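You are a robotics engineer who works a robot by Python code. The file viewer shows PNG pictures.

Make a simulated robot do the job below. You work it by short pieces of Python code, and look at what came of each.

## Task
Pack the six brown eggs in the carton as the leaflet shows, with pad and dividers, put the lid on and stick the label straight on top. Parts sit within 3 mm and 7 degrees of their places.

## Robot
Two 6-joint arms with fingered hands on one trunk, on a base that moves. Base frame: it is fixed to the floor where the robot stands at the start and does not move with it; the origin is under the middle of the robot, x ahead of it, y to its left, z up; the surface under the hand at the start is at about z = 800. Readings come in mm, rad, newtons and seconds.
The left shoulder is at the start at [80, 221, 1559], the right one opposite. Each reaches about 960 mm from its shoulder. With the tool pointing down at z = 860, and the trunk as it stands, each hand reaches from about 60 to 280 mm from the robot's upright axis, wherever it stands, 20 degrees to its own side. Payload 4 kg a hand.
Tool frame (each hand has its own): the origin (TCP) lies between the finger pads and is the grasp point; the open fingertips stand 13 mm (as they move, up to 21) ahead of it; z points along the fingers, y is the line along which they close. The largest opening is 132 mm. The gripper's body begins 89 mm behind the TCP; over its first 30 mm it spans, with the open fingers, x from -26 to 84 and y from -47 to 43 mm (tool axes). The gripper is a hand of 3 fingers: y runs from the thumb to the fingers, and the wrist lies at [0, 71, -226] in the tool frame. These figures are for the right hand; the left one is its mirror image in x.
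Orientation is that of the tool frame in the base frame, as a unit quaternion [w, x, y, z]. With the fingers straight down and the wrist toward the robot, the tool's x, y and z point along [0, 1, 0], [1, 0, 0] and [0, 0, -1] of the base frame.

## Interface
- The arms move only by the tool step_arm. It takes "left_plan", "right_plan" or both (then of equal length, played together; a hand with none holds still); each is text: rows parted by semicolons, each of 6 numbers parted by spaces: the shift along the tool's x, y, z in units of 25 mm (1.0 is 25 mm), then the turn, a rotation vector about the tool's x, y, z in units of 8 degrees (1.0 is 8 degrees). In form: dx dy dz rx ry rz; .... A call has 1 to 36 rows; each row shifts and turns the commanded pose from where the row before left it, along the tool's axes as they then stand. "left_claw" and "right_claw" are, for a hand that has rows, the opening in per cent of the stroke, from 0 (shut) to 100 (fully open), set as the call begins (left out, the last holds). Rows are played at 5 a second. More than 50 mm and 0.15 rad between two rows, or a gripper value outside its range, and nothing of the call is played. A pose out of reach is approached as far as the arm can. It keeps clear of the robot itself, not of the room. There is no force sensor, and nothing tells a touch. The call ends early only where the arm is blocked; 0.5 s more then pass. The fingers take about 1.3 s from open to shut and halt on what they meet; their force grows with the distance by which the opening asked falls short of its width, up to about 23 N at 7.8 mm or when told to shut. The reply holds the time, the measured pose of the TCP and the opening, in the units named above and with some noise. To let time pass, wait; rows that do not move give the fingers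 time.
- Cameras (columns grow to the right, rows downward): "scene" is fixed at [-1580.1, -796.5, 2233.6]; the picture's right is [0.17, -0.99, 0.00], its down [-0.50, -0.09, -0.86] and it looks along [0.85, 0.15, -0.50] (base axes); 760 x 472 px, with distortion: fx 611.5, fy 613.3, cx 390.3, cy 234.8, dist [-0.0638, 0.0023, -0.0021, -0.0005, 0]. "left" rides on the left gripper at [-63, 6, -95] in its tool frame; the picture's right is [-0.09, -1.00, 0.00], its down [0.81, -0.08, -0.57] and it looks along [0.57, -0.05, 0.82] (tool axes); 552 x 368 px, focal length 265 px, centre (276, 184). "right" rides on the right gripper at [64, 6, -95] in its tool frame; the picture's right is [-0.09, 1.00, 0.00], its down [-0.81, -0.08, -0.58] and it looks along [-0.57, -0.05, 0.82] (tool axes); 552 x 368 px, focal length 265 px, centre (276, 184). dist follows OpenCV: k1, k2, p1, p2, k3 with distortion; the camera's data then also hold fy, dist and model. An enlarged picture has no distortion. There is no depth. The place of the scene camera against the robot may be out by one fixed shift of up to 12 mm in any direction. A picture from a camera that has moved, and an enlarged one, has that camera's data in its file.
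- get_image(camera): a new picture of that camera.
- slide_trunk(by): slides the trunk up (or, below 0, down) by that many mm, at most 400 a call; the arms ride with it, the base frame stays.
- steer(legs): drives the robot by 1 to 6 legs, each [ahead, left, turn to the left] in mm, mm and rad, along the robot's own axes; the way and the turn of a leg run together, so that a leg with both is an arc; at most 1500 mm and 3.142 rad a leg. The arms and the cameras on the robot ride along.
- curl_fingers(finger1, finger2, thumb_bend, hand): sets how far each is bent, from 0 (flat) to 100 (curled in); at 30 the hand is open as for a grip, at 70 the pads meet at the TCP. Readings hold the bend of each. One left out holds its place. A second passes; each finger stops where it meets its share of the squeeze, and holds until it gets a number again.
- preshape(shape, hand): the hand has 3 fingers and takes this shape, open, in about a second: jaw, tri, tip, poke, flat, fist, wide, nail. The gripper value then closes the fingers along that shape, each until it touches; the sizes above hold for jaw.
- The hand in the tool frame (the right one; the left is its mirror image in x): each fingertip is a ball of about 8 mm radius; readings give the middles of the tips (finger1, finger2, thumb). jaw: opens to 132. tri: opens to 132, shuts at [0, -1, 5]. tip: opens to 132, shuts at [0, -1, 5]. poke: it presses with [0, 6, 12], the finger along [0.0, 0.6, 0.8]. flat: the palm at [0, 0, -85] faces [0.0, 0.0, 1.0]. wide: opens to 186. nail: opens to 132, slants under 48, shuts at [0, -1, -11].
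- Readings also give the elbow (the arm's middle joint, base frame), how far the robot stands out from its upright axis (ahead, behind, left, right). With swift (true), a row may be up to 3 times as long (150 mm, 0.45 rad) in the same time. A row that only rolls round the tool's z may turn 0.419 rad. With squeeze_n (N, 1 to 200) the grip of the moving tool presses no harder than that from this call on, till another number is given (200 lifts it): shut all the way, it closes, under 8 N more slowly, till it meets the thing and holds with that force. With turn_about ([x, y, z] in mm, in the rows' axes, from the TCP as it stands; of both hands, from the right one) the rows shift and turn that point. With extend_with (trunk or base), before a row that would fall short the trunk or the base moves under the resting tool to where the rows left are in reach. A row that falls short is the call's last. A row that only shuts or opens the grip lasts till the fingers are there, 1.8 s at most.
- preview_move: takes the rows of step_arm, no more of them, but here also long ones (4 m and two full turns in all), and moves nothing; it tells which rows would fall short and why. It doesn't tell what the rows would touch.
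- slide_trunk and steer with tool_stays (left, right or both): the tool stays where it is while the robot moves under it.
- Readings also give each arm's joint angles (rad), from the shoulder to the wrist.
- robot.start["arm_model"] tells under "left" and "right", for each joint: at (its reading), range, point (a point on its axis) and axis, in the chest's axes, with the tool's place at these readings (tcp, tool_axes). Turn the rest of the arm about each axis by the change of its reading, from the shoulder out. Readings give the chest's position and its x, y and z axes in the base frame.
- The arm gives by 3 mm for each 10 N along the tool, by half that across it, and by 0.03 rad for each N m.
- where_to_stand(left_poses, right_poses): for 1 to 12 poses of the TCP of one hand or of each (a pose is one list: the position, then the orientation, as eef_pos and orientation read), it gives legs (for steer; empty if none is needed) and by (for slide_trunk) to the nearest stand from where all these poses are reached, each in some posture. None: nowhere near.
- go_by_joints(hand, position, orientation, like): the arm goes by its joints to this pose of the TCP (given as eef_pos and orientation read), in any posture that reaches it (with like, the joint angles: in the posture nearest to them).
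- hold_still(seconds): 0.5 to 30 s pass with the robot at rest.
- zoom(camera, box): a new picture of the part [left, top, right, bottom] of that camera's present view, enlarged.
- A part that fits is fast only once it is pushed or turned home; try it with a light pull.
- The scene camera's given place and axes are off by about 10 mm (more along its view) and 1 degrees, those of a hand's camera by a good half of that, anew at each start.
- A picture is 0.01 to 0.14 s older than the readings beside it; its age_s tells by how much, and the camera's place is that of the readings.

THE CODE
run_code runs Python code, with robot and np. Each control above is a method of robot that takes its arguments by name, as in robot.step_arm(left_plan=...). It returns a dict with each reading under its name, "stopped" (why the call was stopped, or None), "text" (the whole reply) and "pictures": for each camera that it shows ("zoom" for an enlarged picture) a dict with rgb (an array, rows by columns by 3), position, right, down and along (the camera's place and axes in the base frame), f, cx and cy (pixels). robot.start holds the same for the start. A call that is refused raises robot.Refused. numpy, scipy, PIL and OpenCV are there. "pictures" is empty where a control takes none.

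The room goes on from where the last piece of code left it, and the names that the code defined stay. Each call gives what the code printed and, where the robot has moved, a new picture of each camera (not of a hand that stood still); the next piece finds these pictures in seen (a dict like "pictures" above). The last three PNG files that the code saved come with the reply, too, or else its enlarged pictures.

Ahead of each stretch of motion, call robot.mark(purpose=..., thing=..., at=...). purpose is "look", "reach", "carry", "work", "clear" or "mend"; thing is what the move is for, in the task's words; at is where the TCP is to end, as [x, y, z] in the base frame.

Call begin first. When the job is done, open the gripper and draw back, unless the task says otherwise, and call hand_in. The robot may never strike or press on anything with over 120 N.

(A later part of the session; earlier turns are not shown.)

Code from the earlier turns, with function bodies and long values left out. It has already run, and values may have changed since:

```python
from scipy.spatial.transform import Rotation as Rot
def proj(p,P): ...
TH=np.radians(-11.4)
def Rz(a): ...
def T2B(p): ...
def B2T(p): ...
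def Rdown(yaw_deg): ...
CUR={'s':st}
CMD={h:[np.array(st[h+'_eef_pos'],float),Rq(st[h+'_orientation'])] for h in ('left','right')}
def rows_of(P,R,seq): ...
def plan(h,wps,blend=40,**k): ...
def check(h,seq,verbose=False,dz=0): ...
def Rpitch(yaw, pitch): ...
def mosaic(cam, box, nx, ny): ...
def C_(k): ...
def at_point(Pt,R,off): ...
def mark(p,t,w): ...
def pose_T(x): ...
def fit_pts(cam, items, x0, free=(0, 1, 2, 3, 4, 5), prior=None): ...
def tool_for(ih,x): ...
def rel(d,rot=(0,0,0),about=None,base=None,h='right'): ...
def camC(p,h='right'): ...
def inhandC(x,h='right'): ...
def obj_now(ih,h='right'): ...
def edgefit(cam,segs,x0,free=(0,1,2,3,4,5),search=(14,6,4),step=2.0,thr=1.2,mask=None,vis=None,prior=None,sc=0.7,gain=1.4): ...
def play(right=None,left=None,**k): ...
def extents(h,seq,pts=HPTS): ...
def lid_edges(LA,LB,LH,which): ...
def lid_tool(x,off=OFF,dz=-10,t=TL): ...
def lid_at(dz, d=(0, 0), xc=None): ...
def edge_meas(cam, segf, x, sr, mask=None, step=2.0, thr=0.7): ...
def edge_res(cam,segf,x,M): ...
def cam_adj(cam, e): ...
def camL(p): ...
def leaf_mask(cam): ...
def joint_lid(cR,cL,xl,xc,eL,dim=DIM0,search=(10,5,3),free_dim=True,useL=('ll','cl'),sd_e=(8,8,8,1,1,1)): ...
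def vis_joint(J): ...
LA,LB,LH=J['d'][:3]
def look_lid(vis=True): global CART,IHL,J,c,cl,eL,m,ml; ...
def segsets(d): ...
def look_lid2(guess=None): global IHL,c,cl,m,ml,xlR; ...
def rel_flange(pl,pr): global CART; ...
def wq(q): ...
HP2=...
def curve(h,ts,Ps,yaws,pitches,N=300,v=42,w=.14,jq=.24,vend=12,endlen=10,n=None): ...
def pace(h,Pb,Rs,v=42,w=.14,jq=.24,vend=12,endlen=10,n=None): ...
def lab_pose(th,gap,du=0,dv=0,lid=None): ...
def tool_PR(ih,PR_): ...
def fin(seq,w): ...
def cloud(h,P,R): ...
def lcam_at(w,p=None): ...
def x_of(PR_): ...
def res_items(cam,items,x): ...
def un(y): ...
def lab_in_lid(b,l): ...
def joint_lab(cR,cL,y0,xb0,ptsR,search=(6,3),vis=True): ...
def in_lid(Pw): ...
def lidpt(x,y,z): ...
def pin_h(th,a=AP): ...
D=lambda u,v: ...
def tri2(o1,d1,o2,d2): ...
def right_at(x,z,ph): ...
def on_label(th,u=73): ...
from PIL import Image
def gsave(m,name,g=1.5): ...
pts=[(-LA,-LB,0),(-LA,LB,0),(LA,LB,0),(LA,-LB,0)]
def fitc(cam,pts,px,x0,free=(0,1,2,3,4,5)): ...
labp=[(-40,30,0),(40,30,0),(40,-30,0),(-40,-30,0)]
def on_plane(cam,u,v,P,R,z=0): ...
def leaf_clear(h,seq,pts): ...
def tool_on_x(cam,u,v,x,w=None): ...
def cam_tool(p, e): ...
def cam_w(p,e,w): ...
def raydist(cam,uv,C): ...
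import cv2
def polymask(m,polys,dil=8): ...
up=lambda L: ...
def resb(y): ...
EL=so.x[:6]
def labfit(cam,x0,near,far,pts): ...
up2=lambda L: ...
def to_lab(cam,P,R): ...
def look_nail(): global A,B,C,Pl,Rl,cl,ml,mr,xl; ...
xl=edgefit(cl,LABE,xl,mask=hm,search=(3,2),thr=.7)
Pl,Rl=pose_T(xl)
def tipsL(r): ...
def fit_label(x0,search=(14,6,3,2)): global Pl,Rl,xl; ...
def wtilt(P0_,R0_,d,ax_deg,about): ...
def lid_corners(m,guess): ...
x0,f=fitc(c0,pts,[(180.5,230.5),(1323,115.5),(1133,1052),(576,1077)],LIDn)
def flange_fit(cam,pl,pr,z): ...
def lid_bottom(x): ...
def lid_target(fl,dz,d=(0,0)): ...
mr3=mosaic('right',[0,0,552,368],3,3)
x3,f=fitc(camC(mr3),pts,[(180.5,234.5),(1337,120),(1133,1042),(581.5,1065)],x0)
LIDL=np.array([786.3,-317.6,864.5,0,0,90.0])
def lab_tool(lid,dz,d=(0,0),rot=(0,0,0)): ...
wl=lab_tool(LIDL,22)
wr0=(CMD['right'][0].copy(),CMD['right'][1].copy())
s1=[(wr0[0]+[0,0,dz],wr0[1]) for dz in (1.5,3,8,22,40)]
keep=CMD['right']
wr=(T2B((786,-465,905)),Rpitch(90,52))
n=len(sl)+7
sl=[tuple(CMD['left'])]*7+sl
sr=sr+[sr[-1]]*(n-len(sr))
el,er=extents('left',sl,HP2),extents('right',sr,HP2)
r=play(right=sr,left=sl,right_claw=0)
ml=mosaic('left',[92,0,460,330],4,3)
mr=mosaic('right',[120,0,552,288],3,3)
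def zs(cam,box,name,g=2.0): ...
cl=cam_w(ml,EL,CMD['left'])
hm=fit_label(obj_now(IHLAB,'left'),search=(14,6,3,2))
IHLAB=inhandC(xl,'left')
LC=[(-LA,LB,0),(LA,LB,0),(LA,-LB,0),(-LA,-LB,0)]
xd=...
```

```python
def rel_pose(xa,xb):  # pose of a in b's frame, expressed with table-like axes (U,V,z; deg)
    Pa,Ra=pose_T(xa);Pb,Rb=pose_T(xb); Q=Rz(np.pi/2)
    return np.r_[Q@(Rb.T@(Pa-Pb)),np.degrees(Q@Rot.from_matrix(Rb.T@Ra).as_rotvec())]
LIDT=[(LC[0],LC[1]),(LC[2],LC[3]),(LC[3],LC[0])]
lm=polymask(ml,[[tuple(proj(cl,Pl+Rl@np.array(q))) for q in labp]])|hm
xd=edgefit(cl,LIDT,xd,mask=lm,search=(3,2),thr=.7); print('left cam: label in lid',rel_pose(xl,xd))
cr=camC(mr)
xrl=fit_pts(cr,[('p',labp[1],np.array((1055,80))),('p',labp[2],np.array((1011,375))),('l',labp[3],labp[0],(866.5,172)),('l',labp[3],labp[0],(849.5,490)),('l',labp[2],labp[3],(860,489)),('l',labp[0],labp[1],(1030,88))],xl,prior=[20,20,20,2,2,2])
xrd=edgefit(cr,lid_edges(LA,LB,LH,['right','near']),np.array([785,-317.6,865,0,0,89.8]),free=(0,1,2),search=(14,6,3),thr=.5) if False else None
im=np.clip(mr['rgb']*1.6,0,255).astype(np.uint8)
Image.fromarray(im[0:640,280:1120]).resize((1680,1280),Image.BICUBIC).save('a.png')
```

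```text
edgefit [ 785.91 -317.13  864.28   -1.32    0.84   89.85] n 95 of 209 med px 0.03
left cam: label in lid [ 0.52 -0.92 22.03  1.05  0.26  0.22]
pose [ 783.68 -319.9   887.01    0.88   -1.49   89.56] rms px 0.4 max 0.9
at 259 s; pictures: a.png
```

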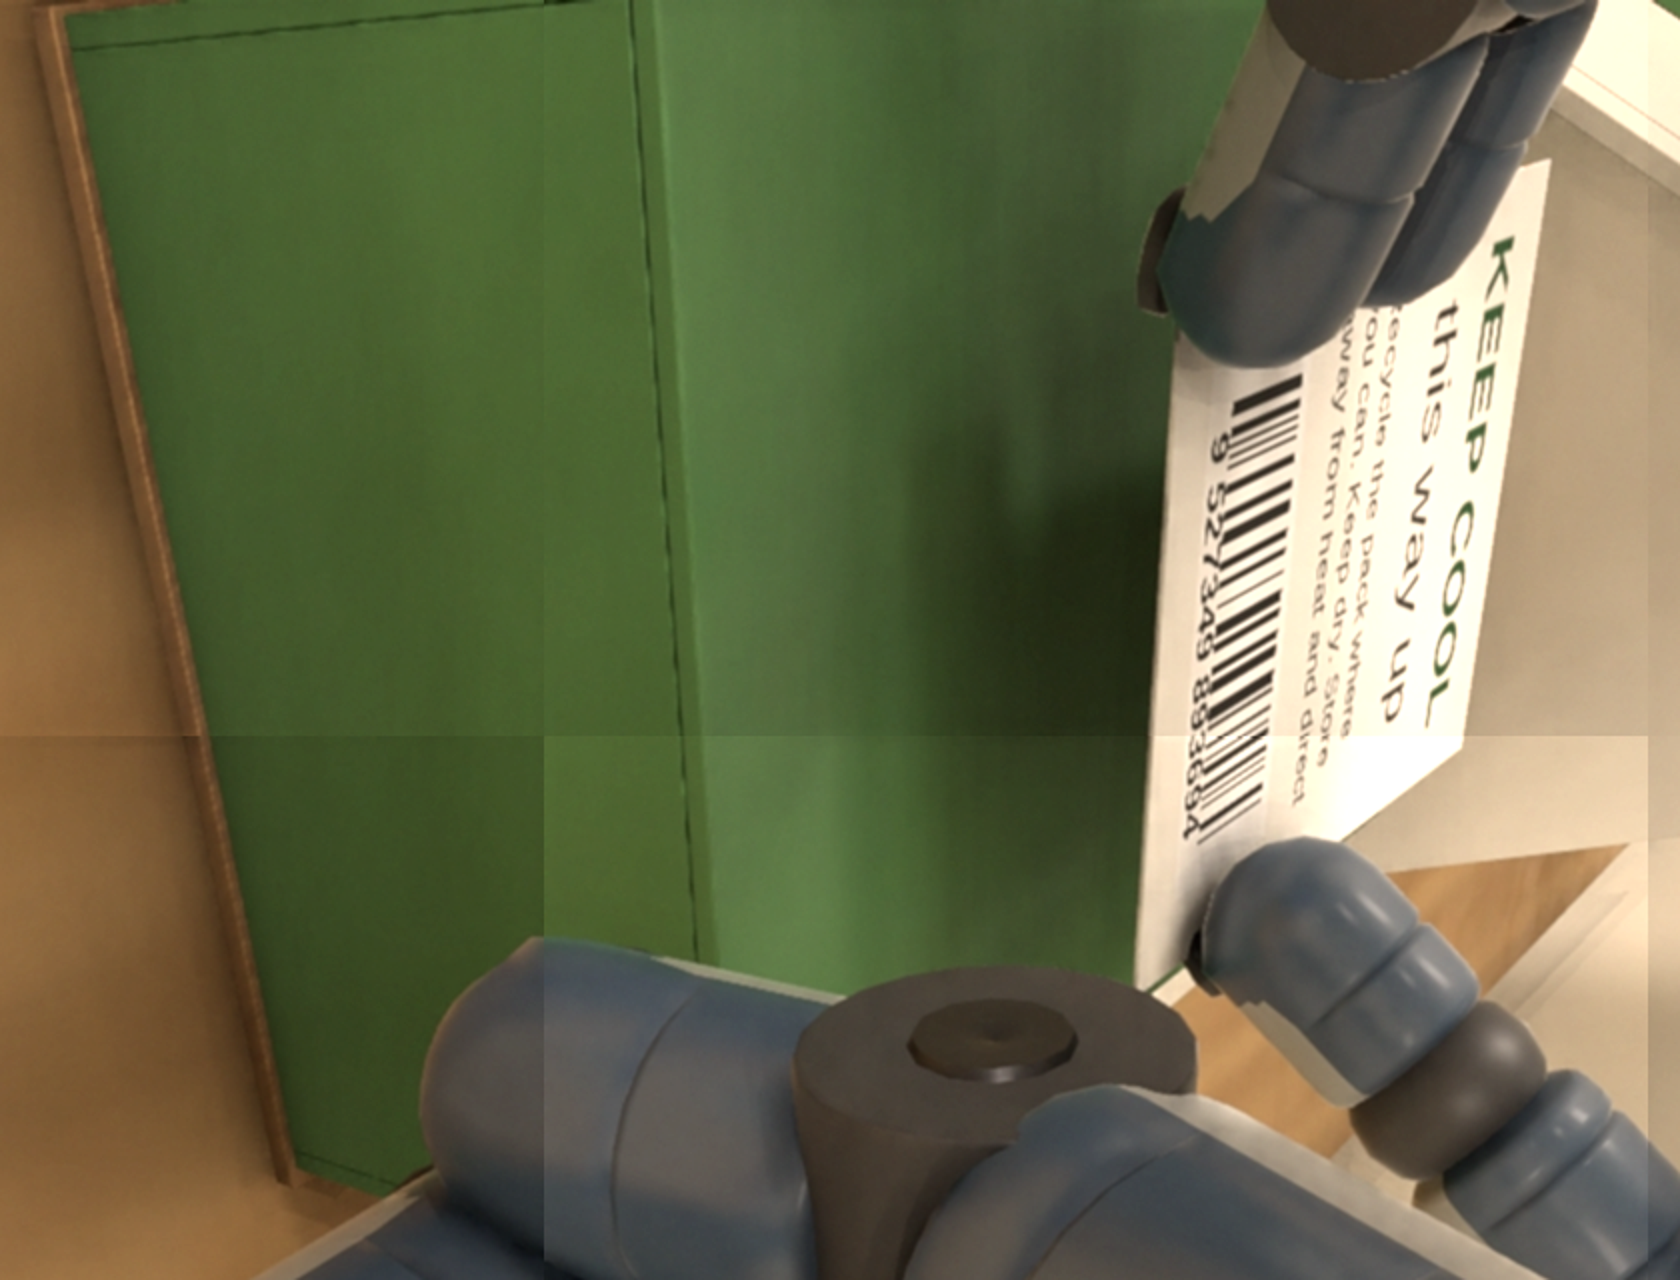

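```python
w=rel((-1.1,0.9,-19.0),(-2.25,-0.26,-0.22),about=xl[:3],h='left')
mark('carry','label',w)
P0_,R0_=CMD['left']; e=Rot.from_matrix(w[1]@R0_.T).as_rotvec()
sq=[(P0_+(w[0]-P0_)*f,Rot.from_rotvec(e*min(1,f*1.3)).as_matrix()@R0_) for f in (.2,.48,.72,.9,1)]
r=play(left=sq)
def look_lab(pred=None,search=(14,6,3,2)):
    global ml,cl,xd,hm,mr
    ml=mosaic('left',[92,0,460,276],4,3); cl=cam_w(ml,EL,CMD['left'])
    hm=fit_label(obj_now(IHLAB,'left') if pred is None else pred,search=search)
    lm=polymask(ml,[[tuple(proj(cl,Pl+Rl@np.array(q))) for q in labp]])|hm
    xd=edgefit(cl,LIDT,xd,mask=lm,search=(16,8,3,2),thr=.7); print('label in lid',rel_pose(xl,xd))
    Pd,Rd=pose_T(xd); print('corner heights',[round(float((Rd.T@(Pl+Rl@np.array(q)-Pd))[2]),1) for q in labp])
    im=np.array(Image.open('ml.png'))
    for a_,b_ in LIDT:
        for t in np.linspace(0,1,30): cv2.circle(im,tuple(int(round(v)) for v in proj(cl,Pd+Rd@(np.array(a_)*t+np.array(b_)*(1-t)))),1,(255,255,0),-1)
    Image.fromarray(im).save('ml.png')
    mr=mosaic('right',[280,10,400,150],2,2); gsave(mr,'mr.png',1.7)
look_lab()
```

```text
left T [ 782.16 -342.66  863.6 ] err [-0.66  1.08 -1.43] rot err deg [ 0.05 -0.02  0.04] w 44.0 q [-0.583, 0.353, 0.0, 1.241, -0.435, -1.037, -2.353]
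t 260.4 stopped None chest z 1460.8
edgefit [ 785.21 -316.62  867.33   -2.26    1.82   89.84] n 90 of 140 med px 0.03
tip in label [-17.56  33.31   7.55]
tip in label [-41.96  32.29   7.65]
tip in label [-25.03 -27.03   8.97]
edgefit [ 785.28 -317.36  864.62   -1.36    0.81   89.63] n 96 of 209 med px 0.07
label in lid [-0.05  0.67  2.73 -1.22  0.07  0.22]
corner heights [3.6, 1.9, 1.8, 3.5]
at 260 s; pictures: scene, left, ml.png, mr.png
```

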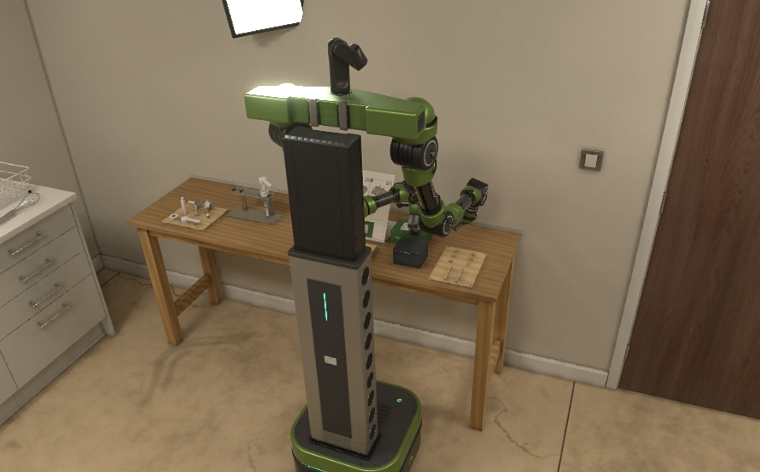

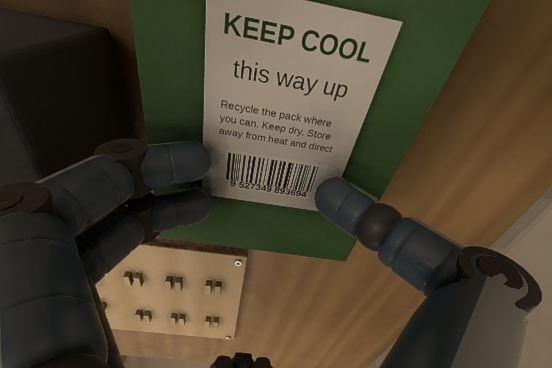

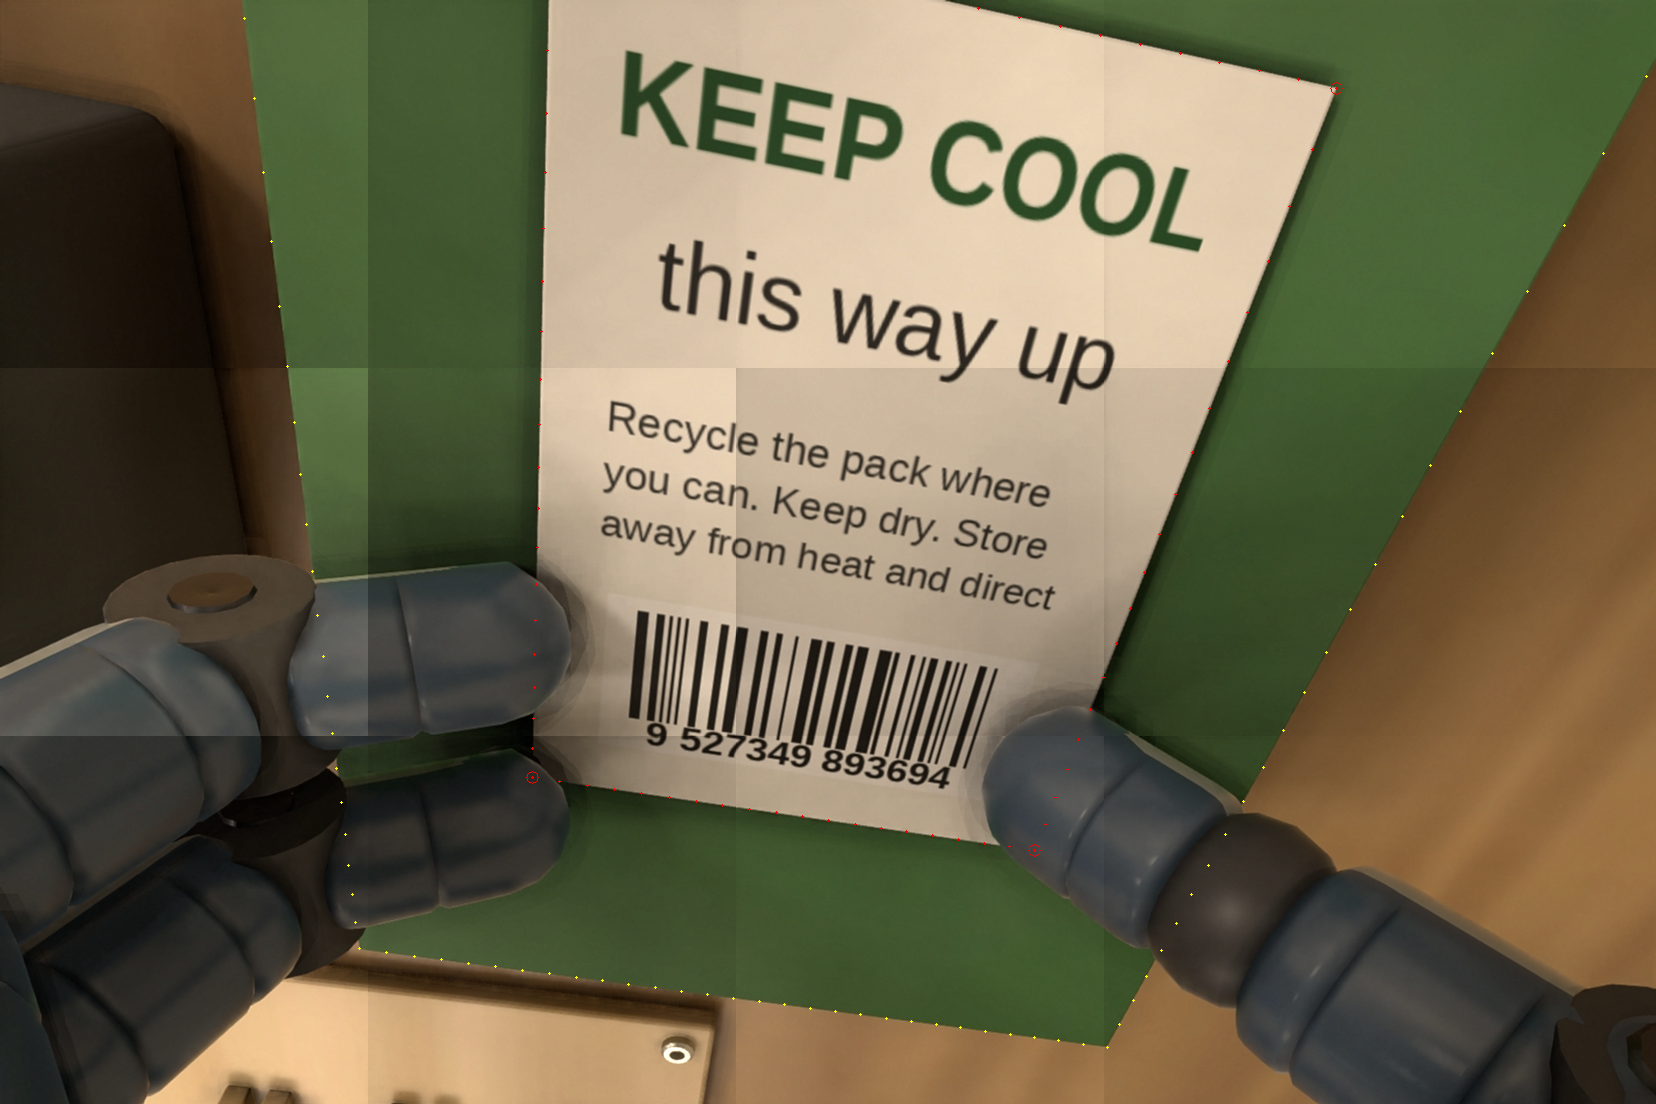

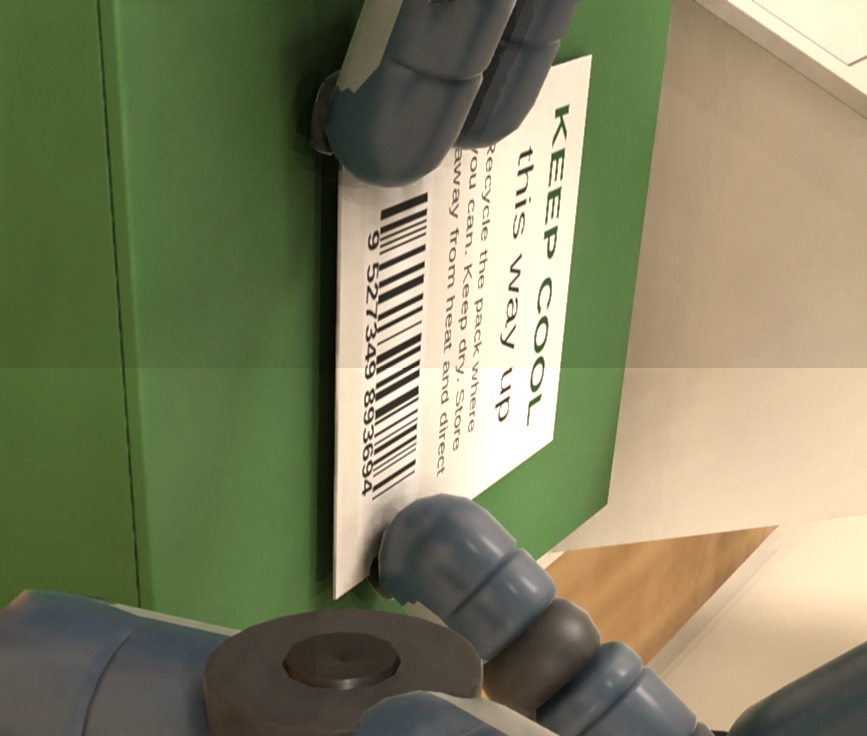

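```python
w=rel((-0.6,-0.6,-1.1),h='left')
r=play(left=[w],quiet=True)
r=play(left=[w]*2,left_claw=36.8); print(r['left_fingertips'],r['left_gripper_width'])
look_lab(search=(30,14,6,3,2))
```

```text
left T [ 779.67 -343.98  863.6 ] err [-2.55  0.36 -0.33] rot err deg [-0.16 -0.29  0.12] w 48.5 q [-0.585, 0.349, 0.0, 1.244, -0.438, -1.037, -2.349]
t 261.9 stopped None chest z 1460.9
[[-11.9, 33.0, -10.5], [12.5, 33.1, -10.2], [-0.2, -32.5, -12.2]] 48.5
edgefit [ 783.28 -317.8   865.73   -0.84    2.2    89.05] n 96 of 140 med px 0.03
tip in label [-17.71  34.67   7.39]
tip in label [-42.01  32.44   7.3 ]
tip in label [-23.08 -31.63   9.76]
edgefit [ 786.78 -317.8   864.01   -0.43    1.48   89.65] n 65 of 209 med px 0.12
label in lid [-3.52 -0.05  1.68 -0.73  0.2  -0.6 ]
corner heights [2.3, 1.3, 1.1, 2.1]
at 262 s; pictures: scene, left, ml.png, mr.png
```

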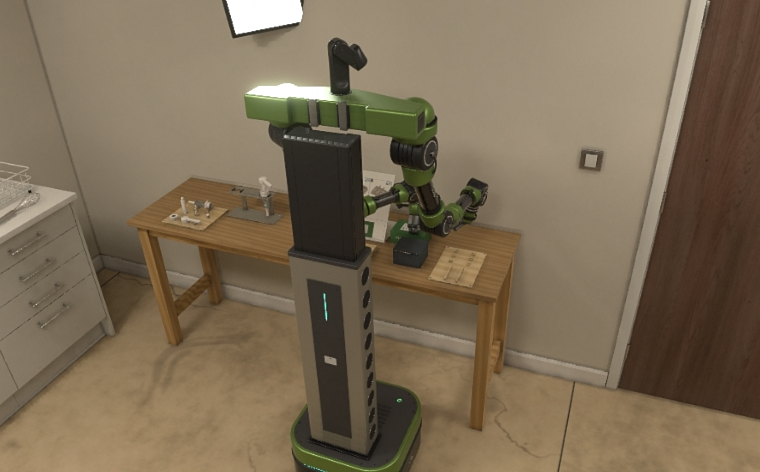

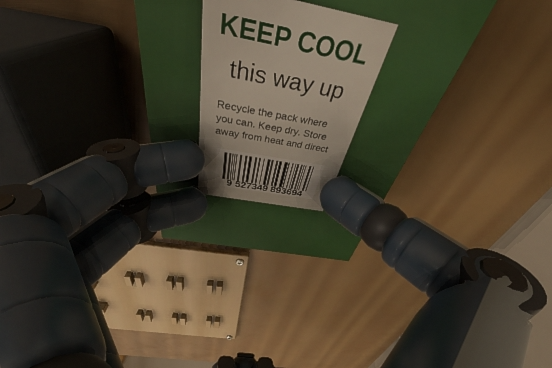

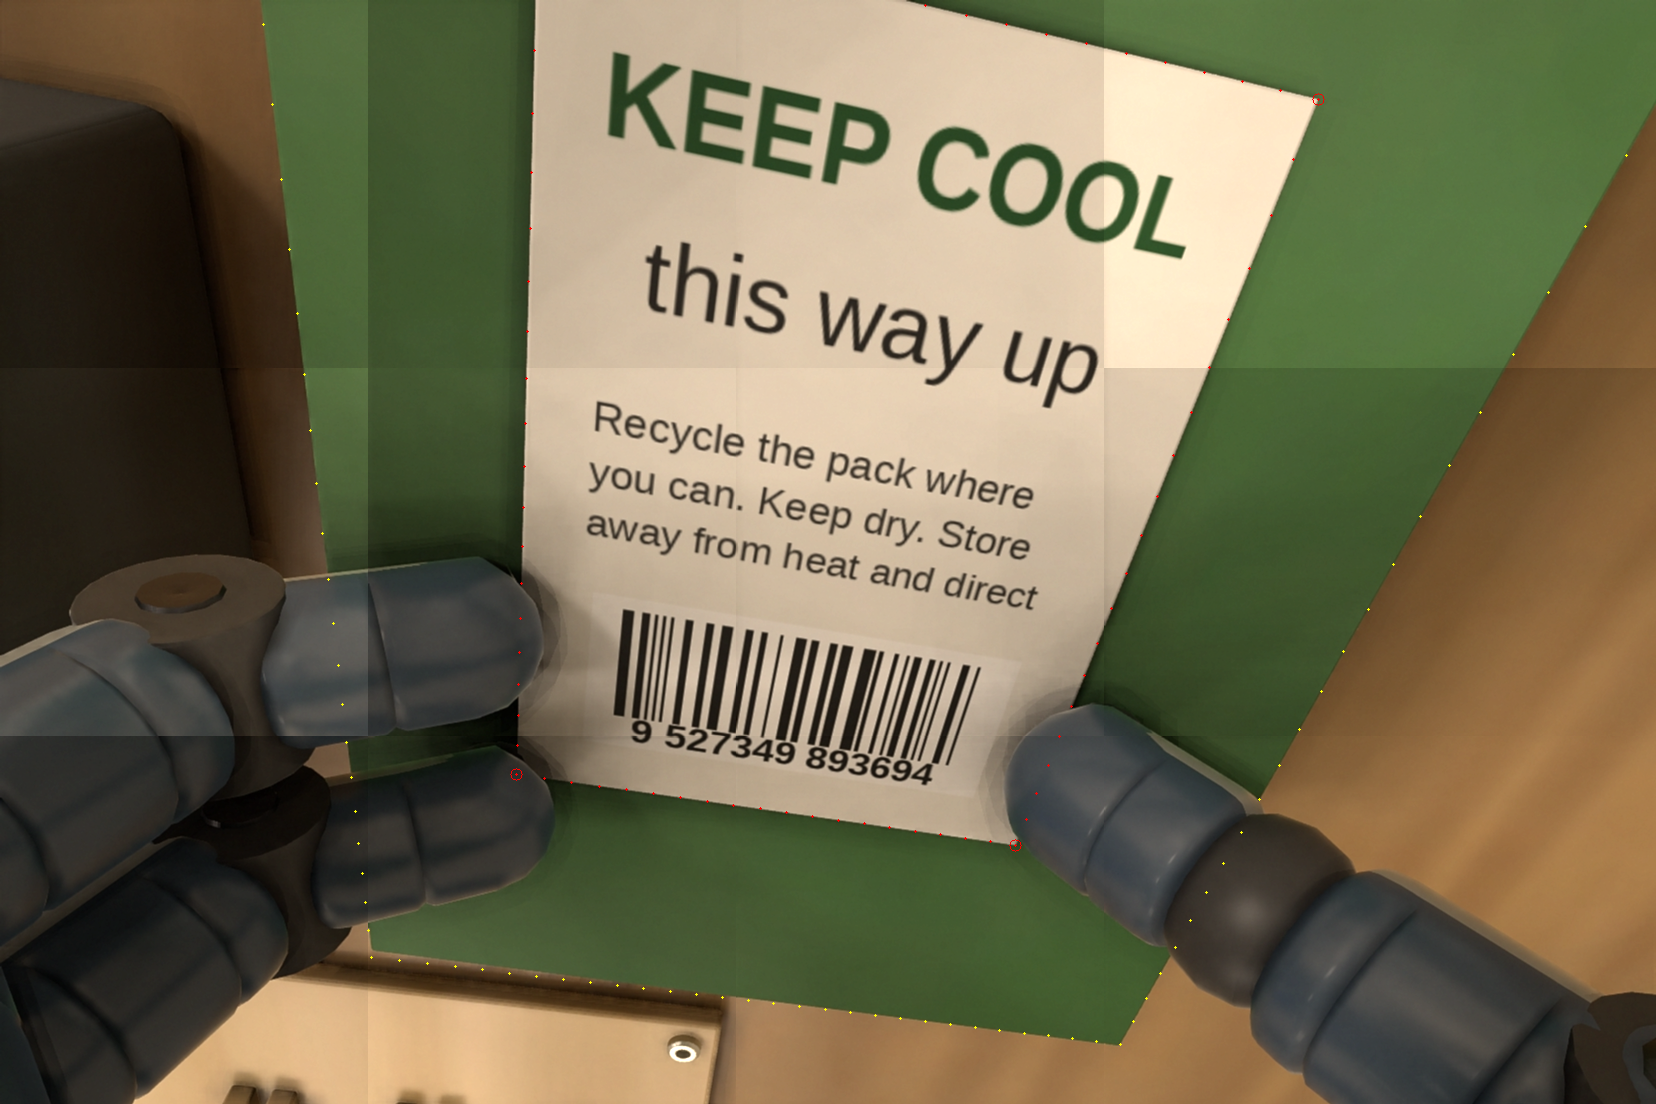

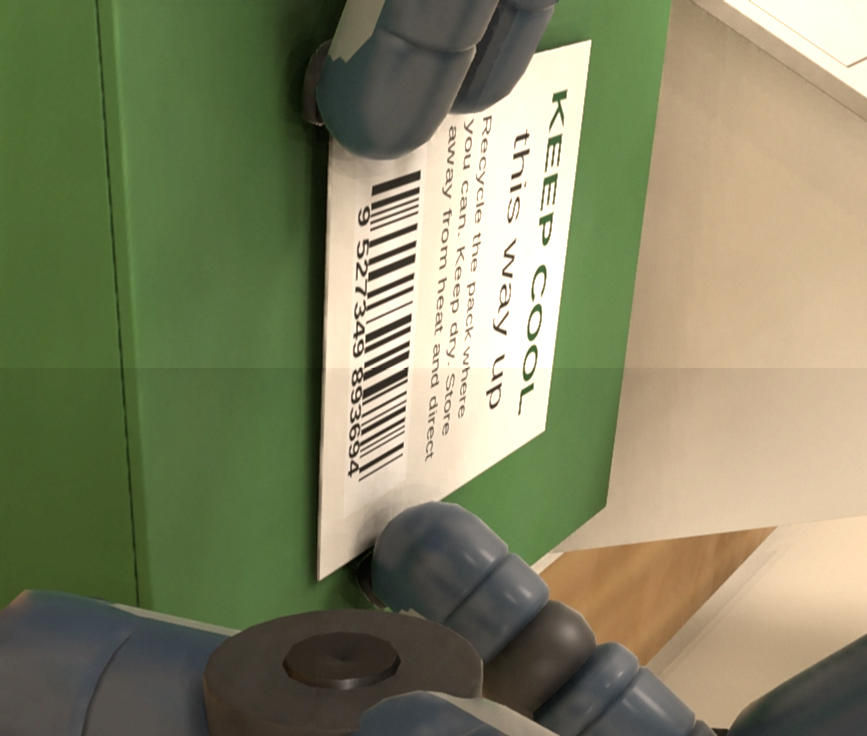

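```python
xd=fit_pts(cl,[('p',LC[3],np.array((1120.5,1045.5))),('p',LC[0],np.array((372,950))),('l',LC[0],LC[1],(261.5,10)),('l',LC[0],LC[1],(326,560)),('l',LC[2],LC[3],(1652,106)),('l',LC[2],LC[3],(1265,792))],xd)
lm=polymask(ml,[[tuple(proj(cl,Pl+Rl@np.array(q))) for q in labp]])|hm
xd=edgefit(cl,LIDT,xd,mask=lm,search=(3,2),thr=.7); print('label in lid',rel_pose(xl,xd))
Pd,Rd=pose_T(xd); print('corner heights',[round(float((Rd.T@(Pl+Rl@np.array(q)-Pd))[2]),1) for q in labp])
A=zs('right',[310,100,364,136],'a.png',2.4); B=zs('right',[305,10,359,46],'b.png',2.6)
```

```text
pose [ 786.39 -317.43  863.8    -1.18    0.86   89.78] rms px 0.3 max 0.6
edgefit [ 786.4  -317.48  863.85   -1.02    0.86   89.65] n 96 of 209 med px 0.08
label in lid [-3.11 -0.38  1.88 -0.75  0.98 -0.59]
corner heights [2.9, 1.9, 0.8, 1.9]
at 262 s; pictures: a.png, b.png
```

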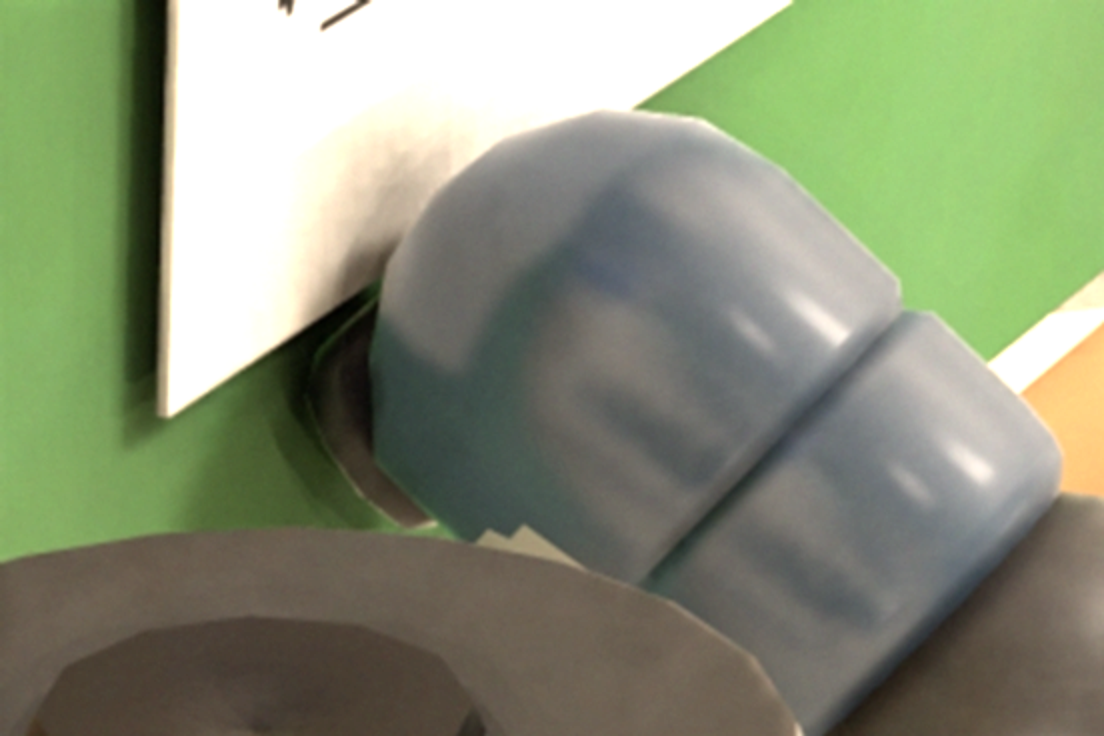

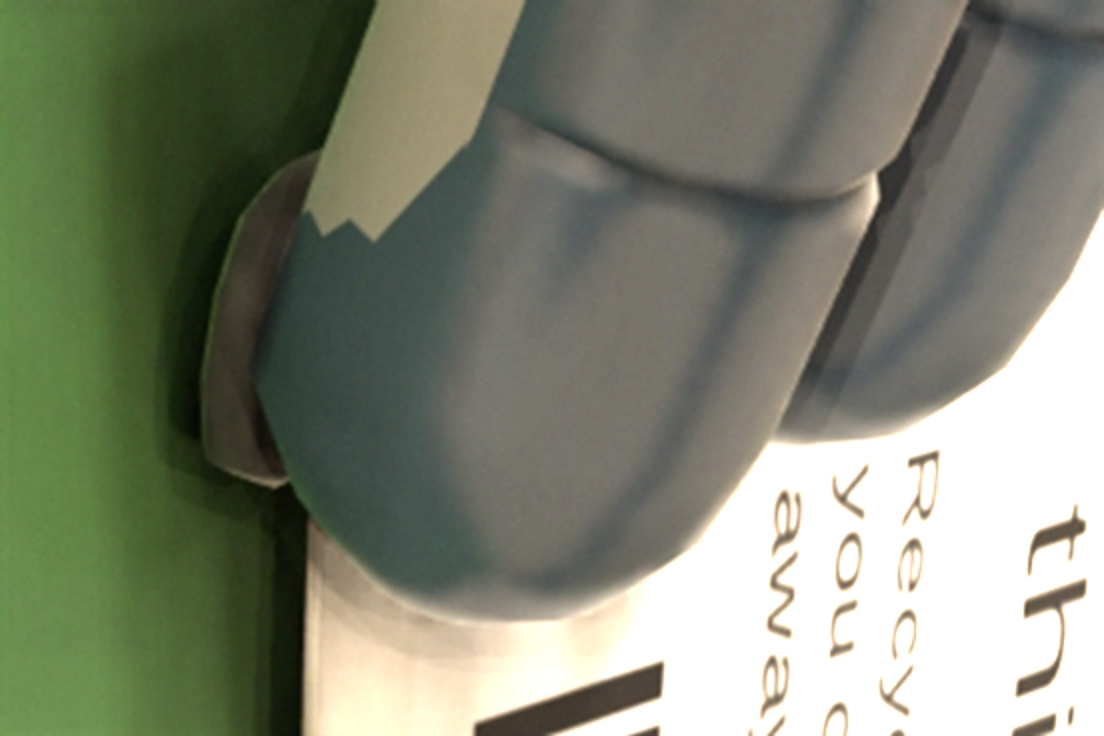

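```python
IHLAB=inhandC(xl,'left')
P0_,R0_=CMD['left']
r=play(left=[(P0_+T2B(d),R0_) for d in ((1.2,0.1,1.2),(3.4,0.3,1.2),(4.3,0.4,0))])
look_lab(search=(30,14,6,3,2))
```

```text
left T [ 784.07 -344.52  864.  ] err [-2.45 -0.58  0.07] rot err deg [-0.16 -0.29  0.12] w 48.7 q [-0.581, 0.36, 0.0, 1.227, -0.438, -1.026, -2.351]
t 263.0 stopped None chest z 1460.4
edgefit [ 788.22 -317.16  865.81   -1.09    2.38   89.33] n 96 of 140 med px 0.02
tip in label [-18.    35.28   7.35]
tip in label [-41.35  32.54   6.74]
tip in label [-23.52 -30.88   9.53]
edgefit [ 786.59 -316.8   863.66   -0.92    1.05   89.67] n 102 of 209 med px 0.08
label in lid [ 1.63 -0.4   2.14 -0.96  0.73 -0.33]
corner heights [3.2, 1.8, 1.1, 2.4]
at 263 s; pictures: scene, left, ml.png, mr.png
```

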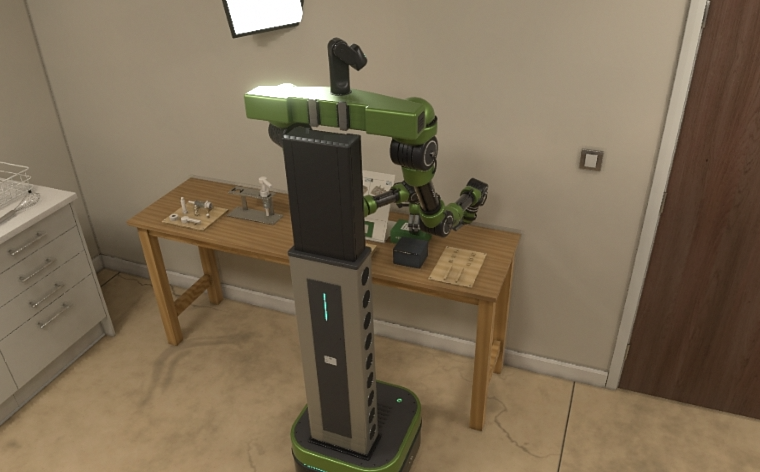

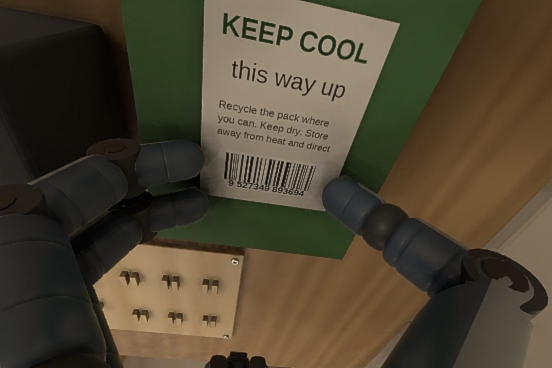

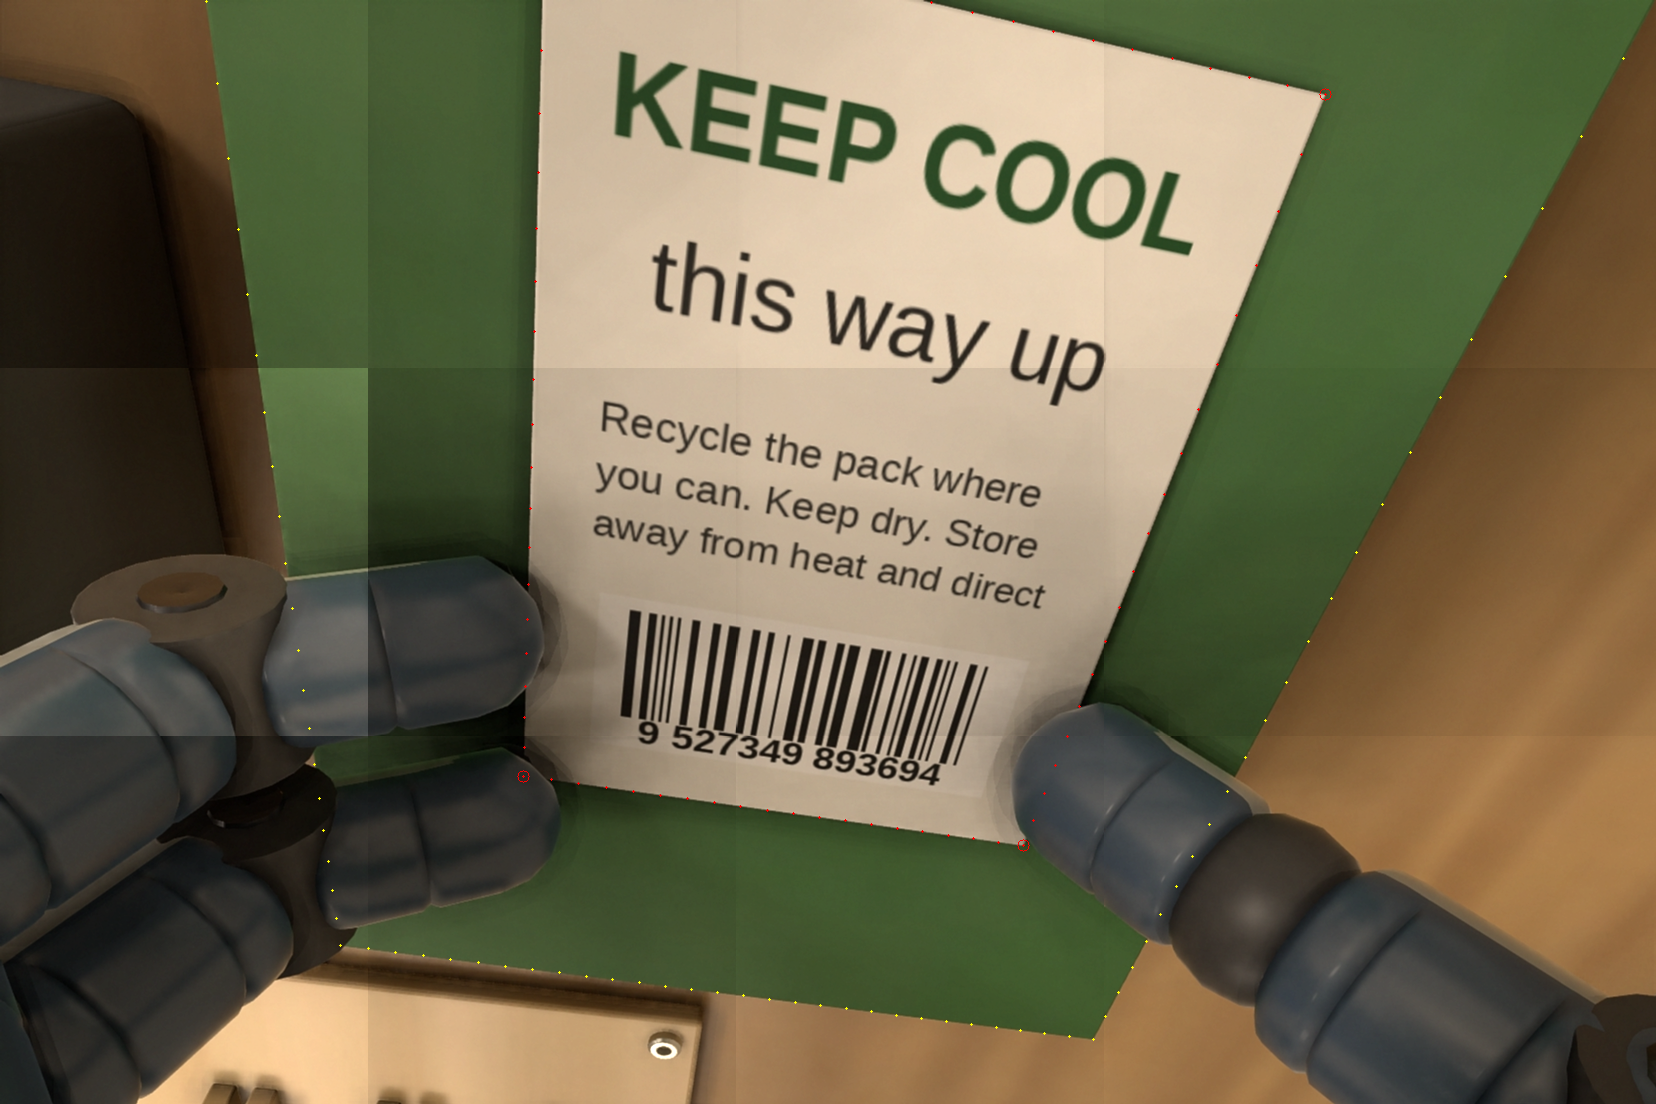

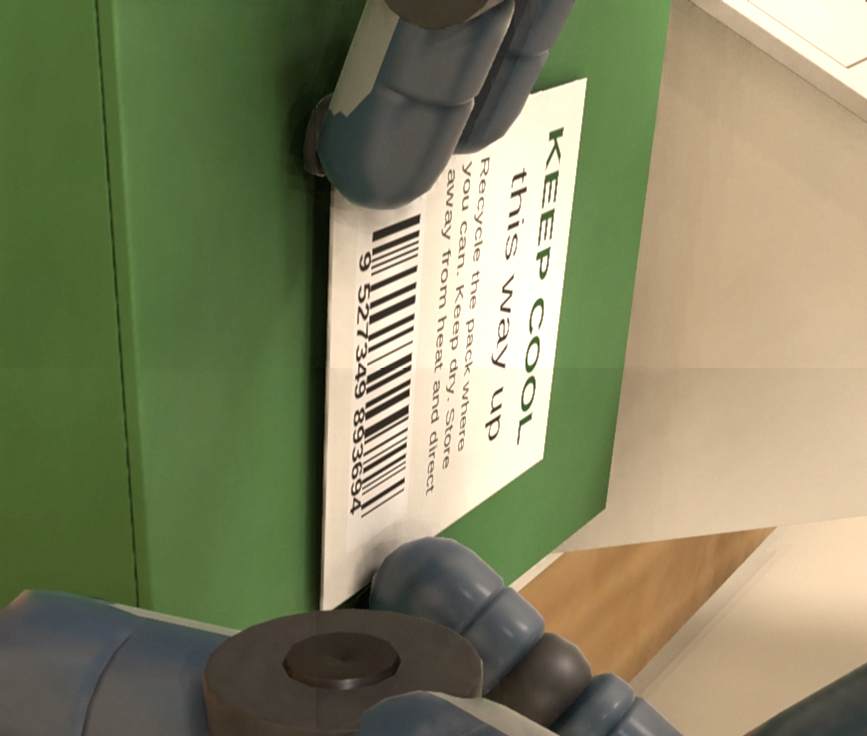

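```python
print(CUR['s']['right_fingertips'],CUR['s']['right_bend'])
IHLAB=inhandC(xl,'left')
mr=mosaic('right',[200,0,420,220],3,3); gsave(mr,'mr.png',1.7); print(mr['rgb'].shape)
cr=camC(mr)
RT=np.array(CUR['s']['right_fingertips'])
for q in RT: print(proj(cr,CMD['right'][0]+CMD['right'][1]@q), (Rz(-TH)@CMD['right'][1]@q))
for pitch in (52,58,64):
    R=Rpitch(90,pitch); mid=(RT[0]+RT[1])/2
    w=at_point((786,-317.6-32,866+8+5),R,mid)
    sq=plan('right',[(w[0]+T2B((0,-35,6)),R),w],v=20,vend=6)
    print(pitch,B2T(w[0]),[(Rz(-TH)@R@(q-mid)).round(1) for q in RT],(Rz(-TH)@R@(np.array([0,-38.4,-42])-mid)).round(1))
    check('right',sq)
    print(robot.preview_move(right_plan='; '.join(rows_of(*CMD['right'],sq)))['text'].split('\n')[0])
```

```text
[[11.8, 3.3, 3.5], [-11.6, 3.7, 5.2], [-0.9, -1.4, 2.1]] [72.0, 72.0, 70.0]
(1094, 1278, 3)
[445.07 714.13] [-11.8    4.79   0.45]
[476.39 947.94] [11.6   6.38 -0.29]
[401.89 869.39] [ 0.9   0.79 -2.4 ]
52 [ 786.1  -355.18  878.92] [array([-11.7,  -0.8,   0.4]), array([11.7,  0.8, -0.4]), array([ 1. , -4.8, -2.5])] [  0.1 -62.3  -4.5]
right 12 rows; min margin 0.36 max step 0.04 end q [-0.02  0.34  0.    1.2   0.21 -1.54 -1.55]
every row is in reach
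58 [ 786.1  -355.14  878.34] [array([-11.7,  -0.8,   0.3]), array([11.7,  0.8, -0.3]), array([ 1. , -4.5, -3. ])] [  0.1 -61.5 -11. ]
right 12 rows; min margin 0.37 max step 0.04 end q [ 0.02  0.35  0.    1.14  0.31 -1.5  -1.61]
every row is in reach
64 [ 786.1  -355.04  877.76] [array([-11.7,  -0.9,   0.2]), array([11.7,  0.9, -0.2]), array([ 1. , -4.2, -3.4])] [  0.1 -60.  -17.3]
right 12 rows; min margin 0.37 max step 0.05 end q [ 0.05  0.36  0.    1.07  0.42 -1.47 -1.67]
every row is in reach
at 263 s; pictures: scene, mr.png
```

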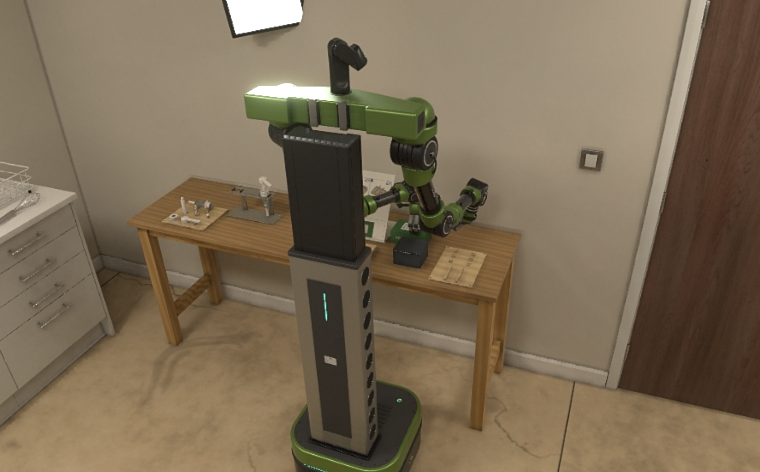

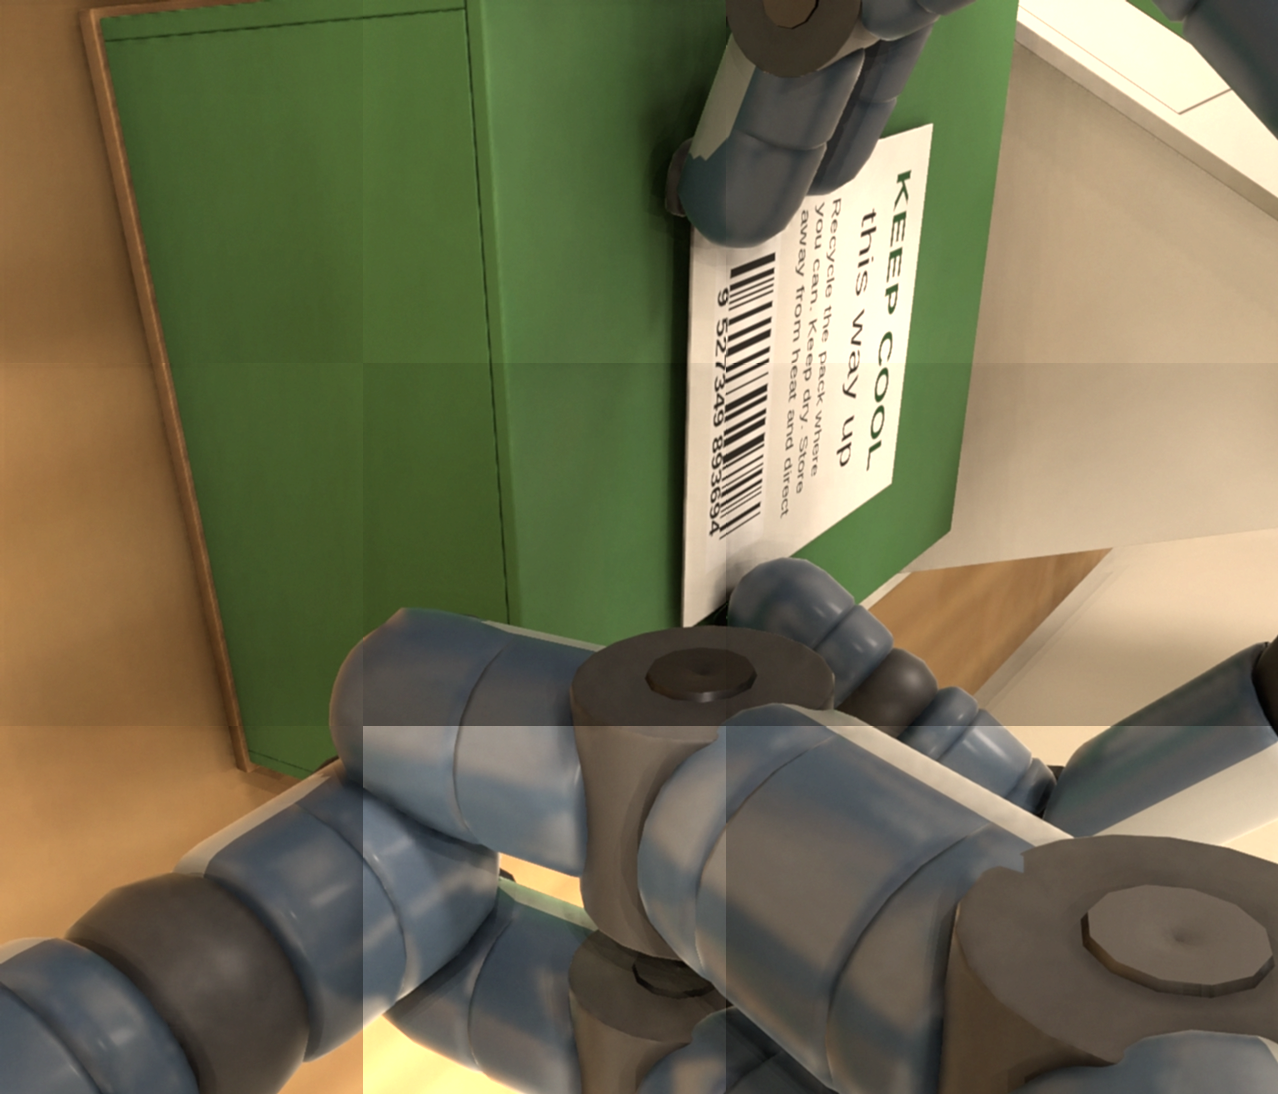

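```python
xrl=fit_pts(cr,[('p',labp[1],np.array((932.5,123))),('p',labp[2],np.array((891,486))),('l',labp[3],labp[0],(692,234)),('l',labp[3],labp[0],(683.5,620)),('l',labp[2],labp[3],(692,624)),('l',labp[0],labp[1],(882,139))],[786,-317.6,867,-1,0.7,89.5],prior=[20,20,20,.7,.7,.7])
mark('work','label',T2B((786,-405,832)))
r=robot.curl_fingers(finger1=30,finger2=30,thumb_bend=70,hand='right'); CUR['s']=r
print(r['right_fingertips'],r['right_bend'],r['stopped'])
RT=np.array(r['right_fingertips']); mid=(RT[0]+RT[1])/2
for pitch in (35,38,41):
    R=Rpitch(90,pitch); print(pitch,[(Rz(-TH)@R@(q-mid)).round(1) for q in list(RT)+[np.array([0,-38.4,-42]),np.array([0,71,-226.])]])
mr=mosaic('right',[0,0,552,368],3,3); gsave(mr,'mr.png',1.6)
```

```text
pose [ 785.46 -319.96  867.39   -0.26    0.72   88.68] rms px 0.6 max 1.2
[[12.4, 41.2, 11.3], [-12.0, 39.9, 11.2], [0.4, -9.0, 3.6]] [49.0, 50.0, 70.0] None
35 [array([-12.2,   0.6,   0.3]), array([12.2, -0.6, -0.3]), array([ -0.2, -45. , -22.2]), array([  0.2, -95.2,  -1.7]), array([   0.2, -111.1,  211.8])]
38 [array([-12.2,   0.5,   0.4]), array([12.2, -0.5, -0.4]), array([ -0.2, -43.8, -24.5]), array([  0.2, -95. ,  -6.6]), array([   0.2, -122.1,  205.7])]
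41 [array([-12.2,   0.5,   0.4]), array([12.2, -0.5, -0.4]), array([ -0.2, -42.4, -26.7]), array([  0.2, -94.5, -11.6]), array([   0.2, -132.7,  199. ])]
at 264 s; pictures: scene, right, mr.png
```

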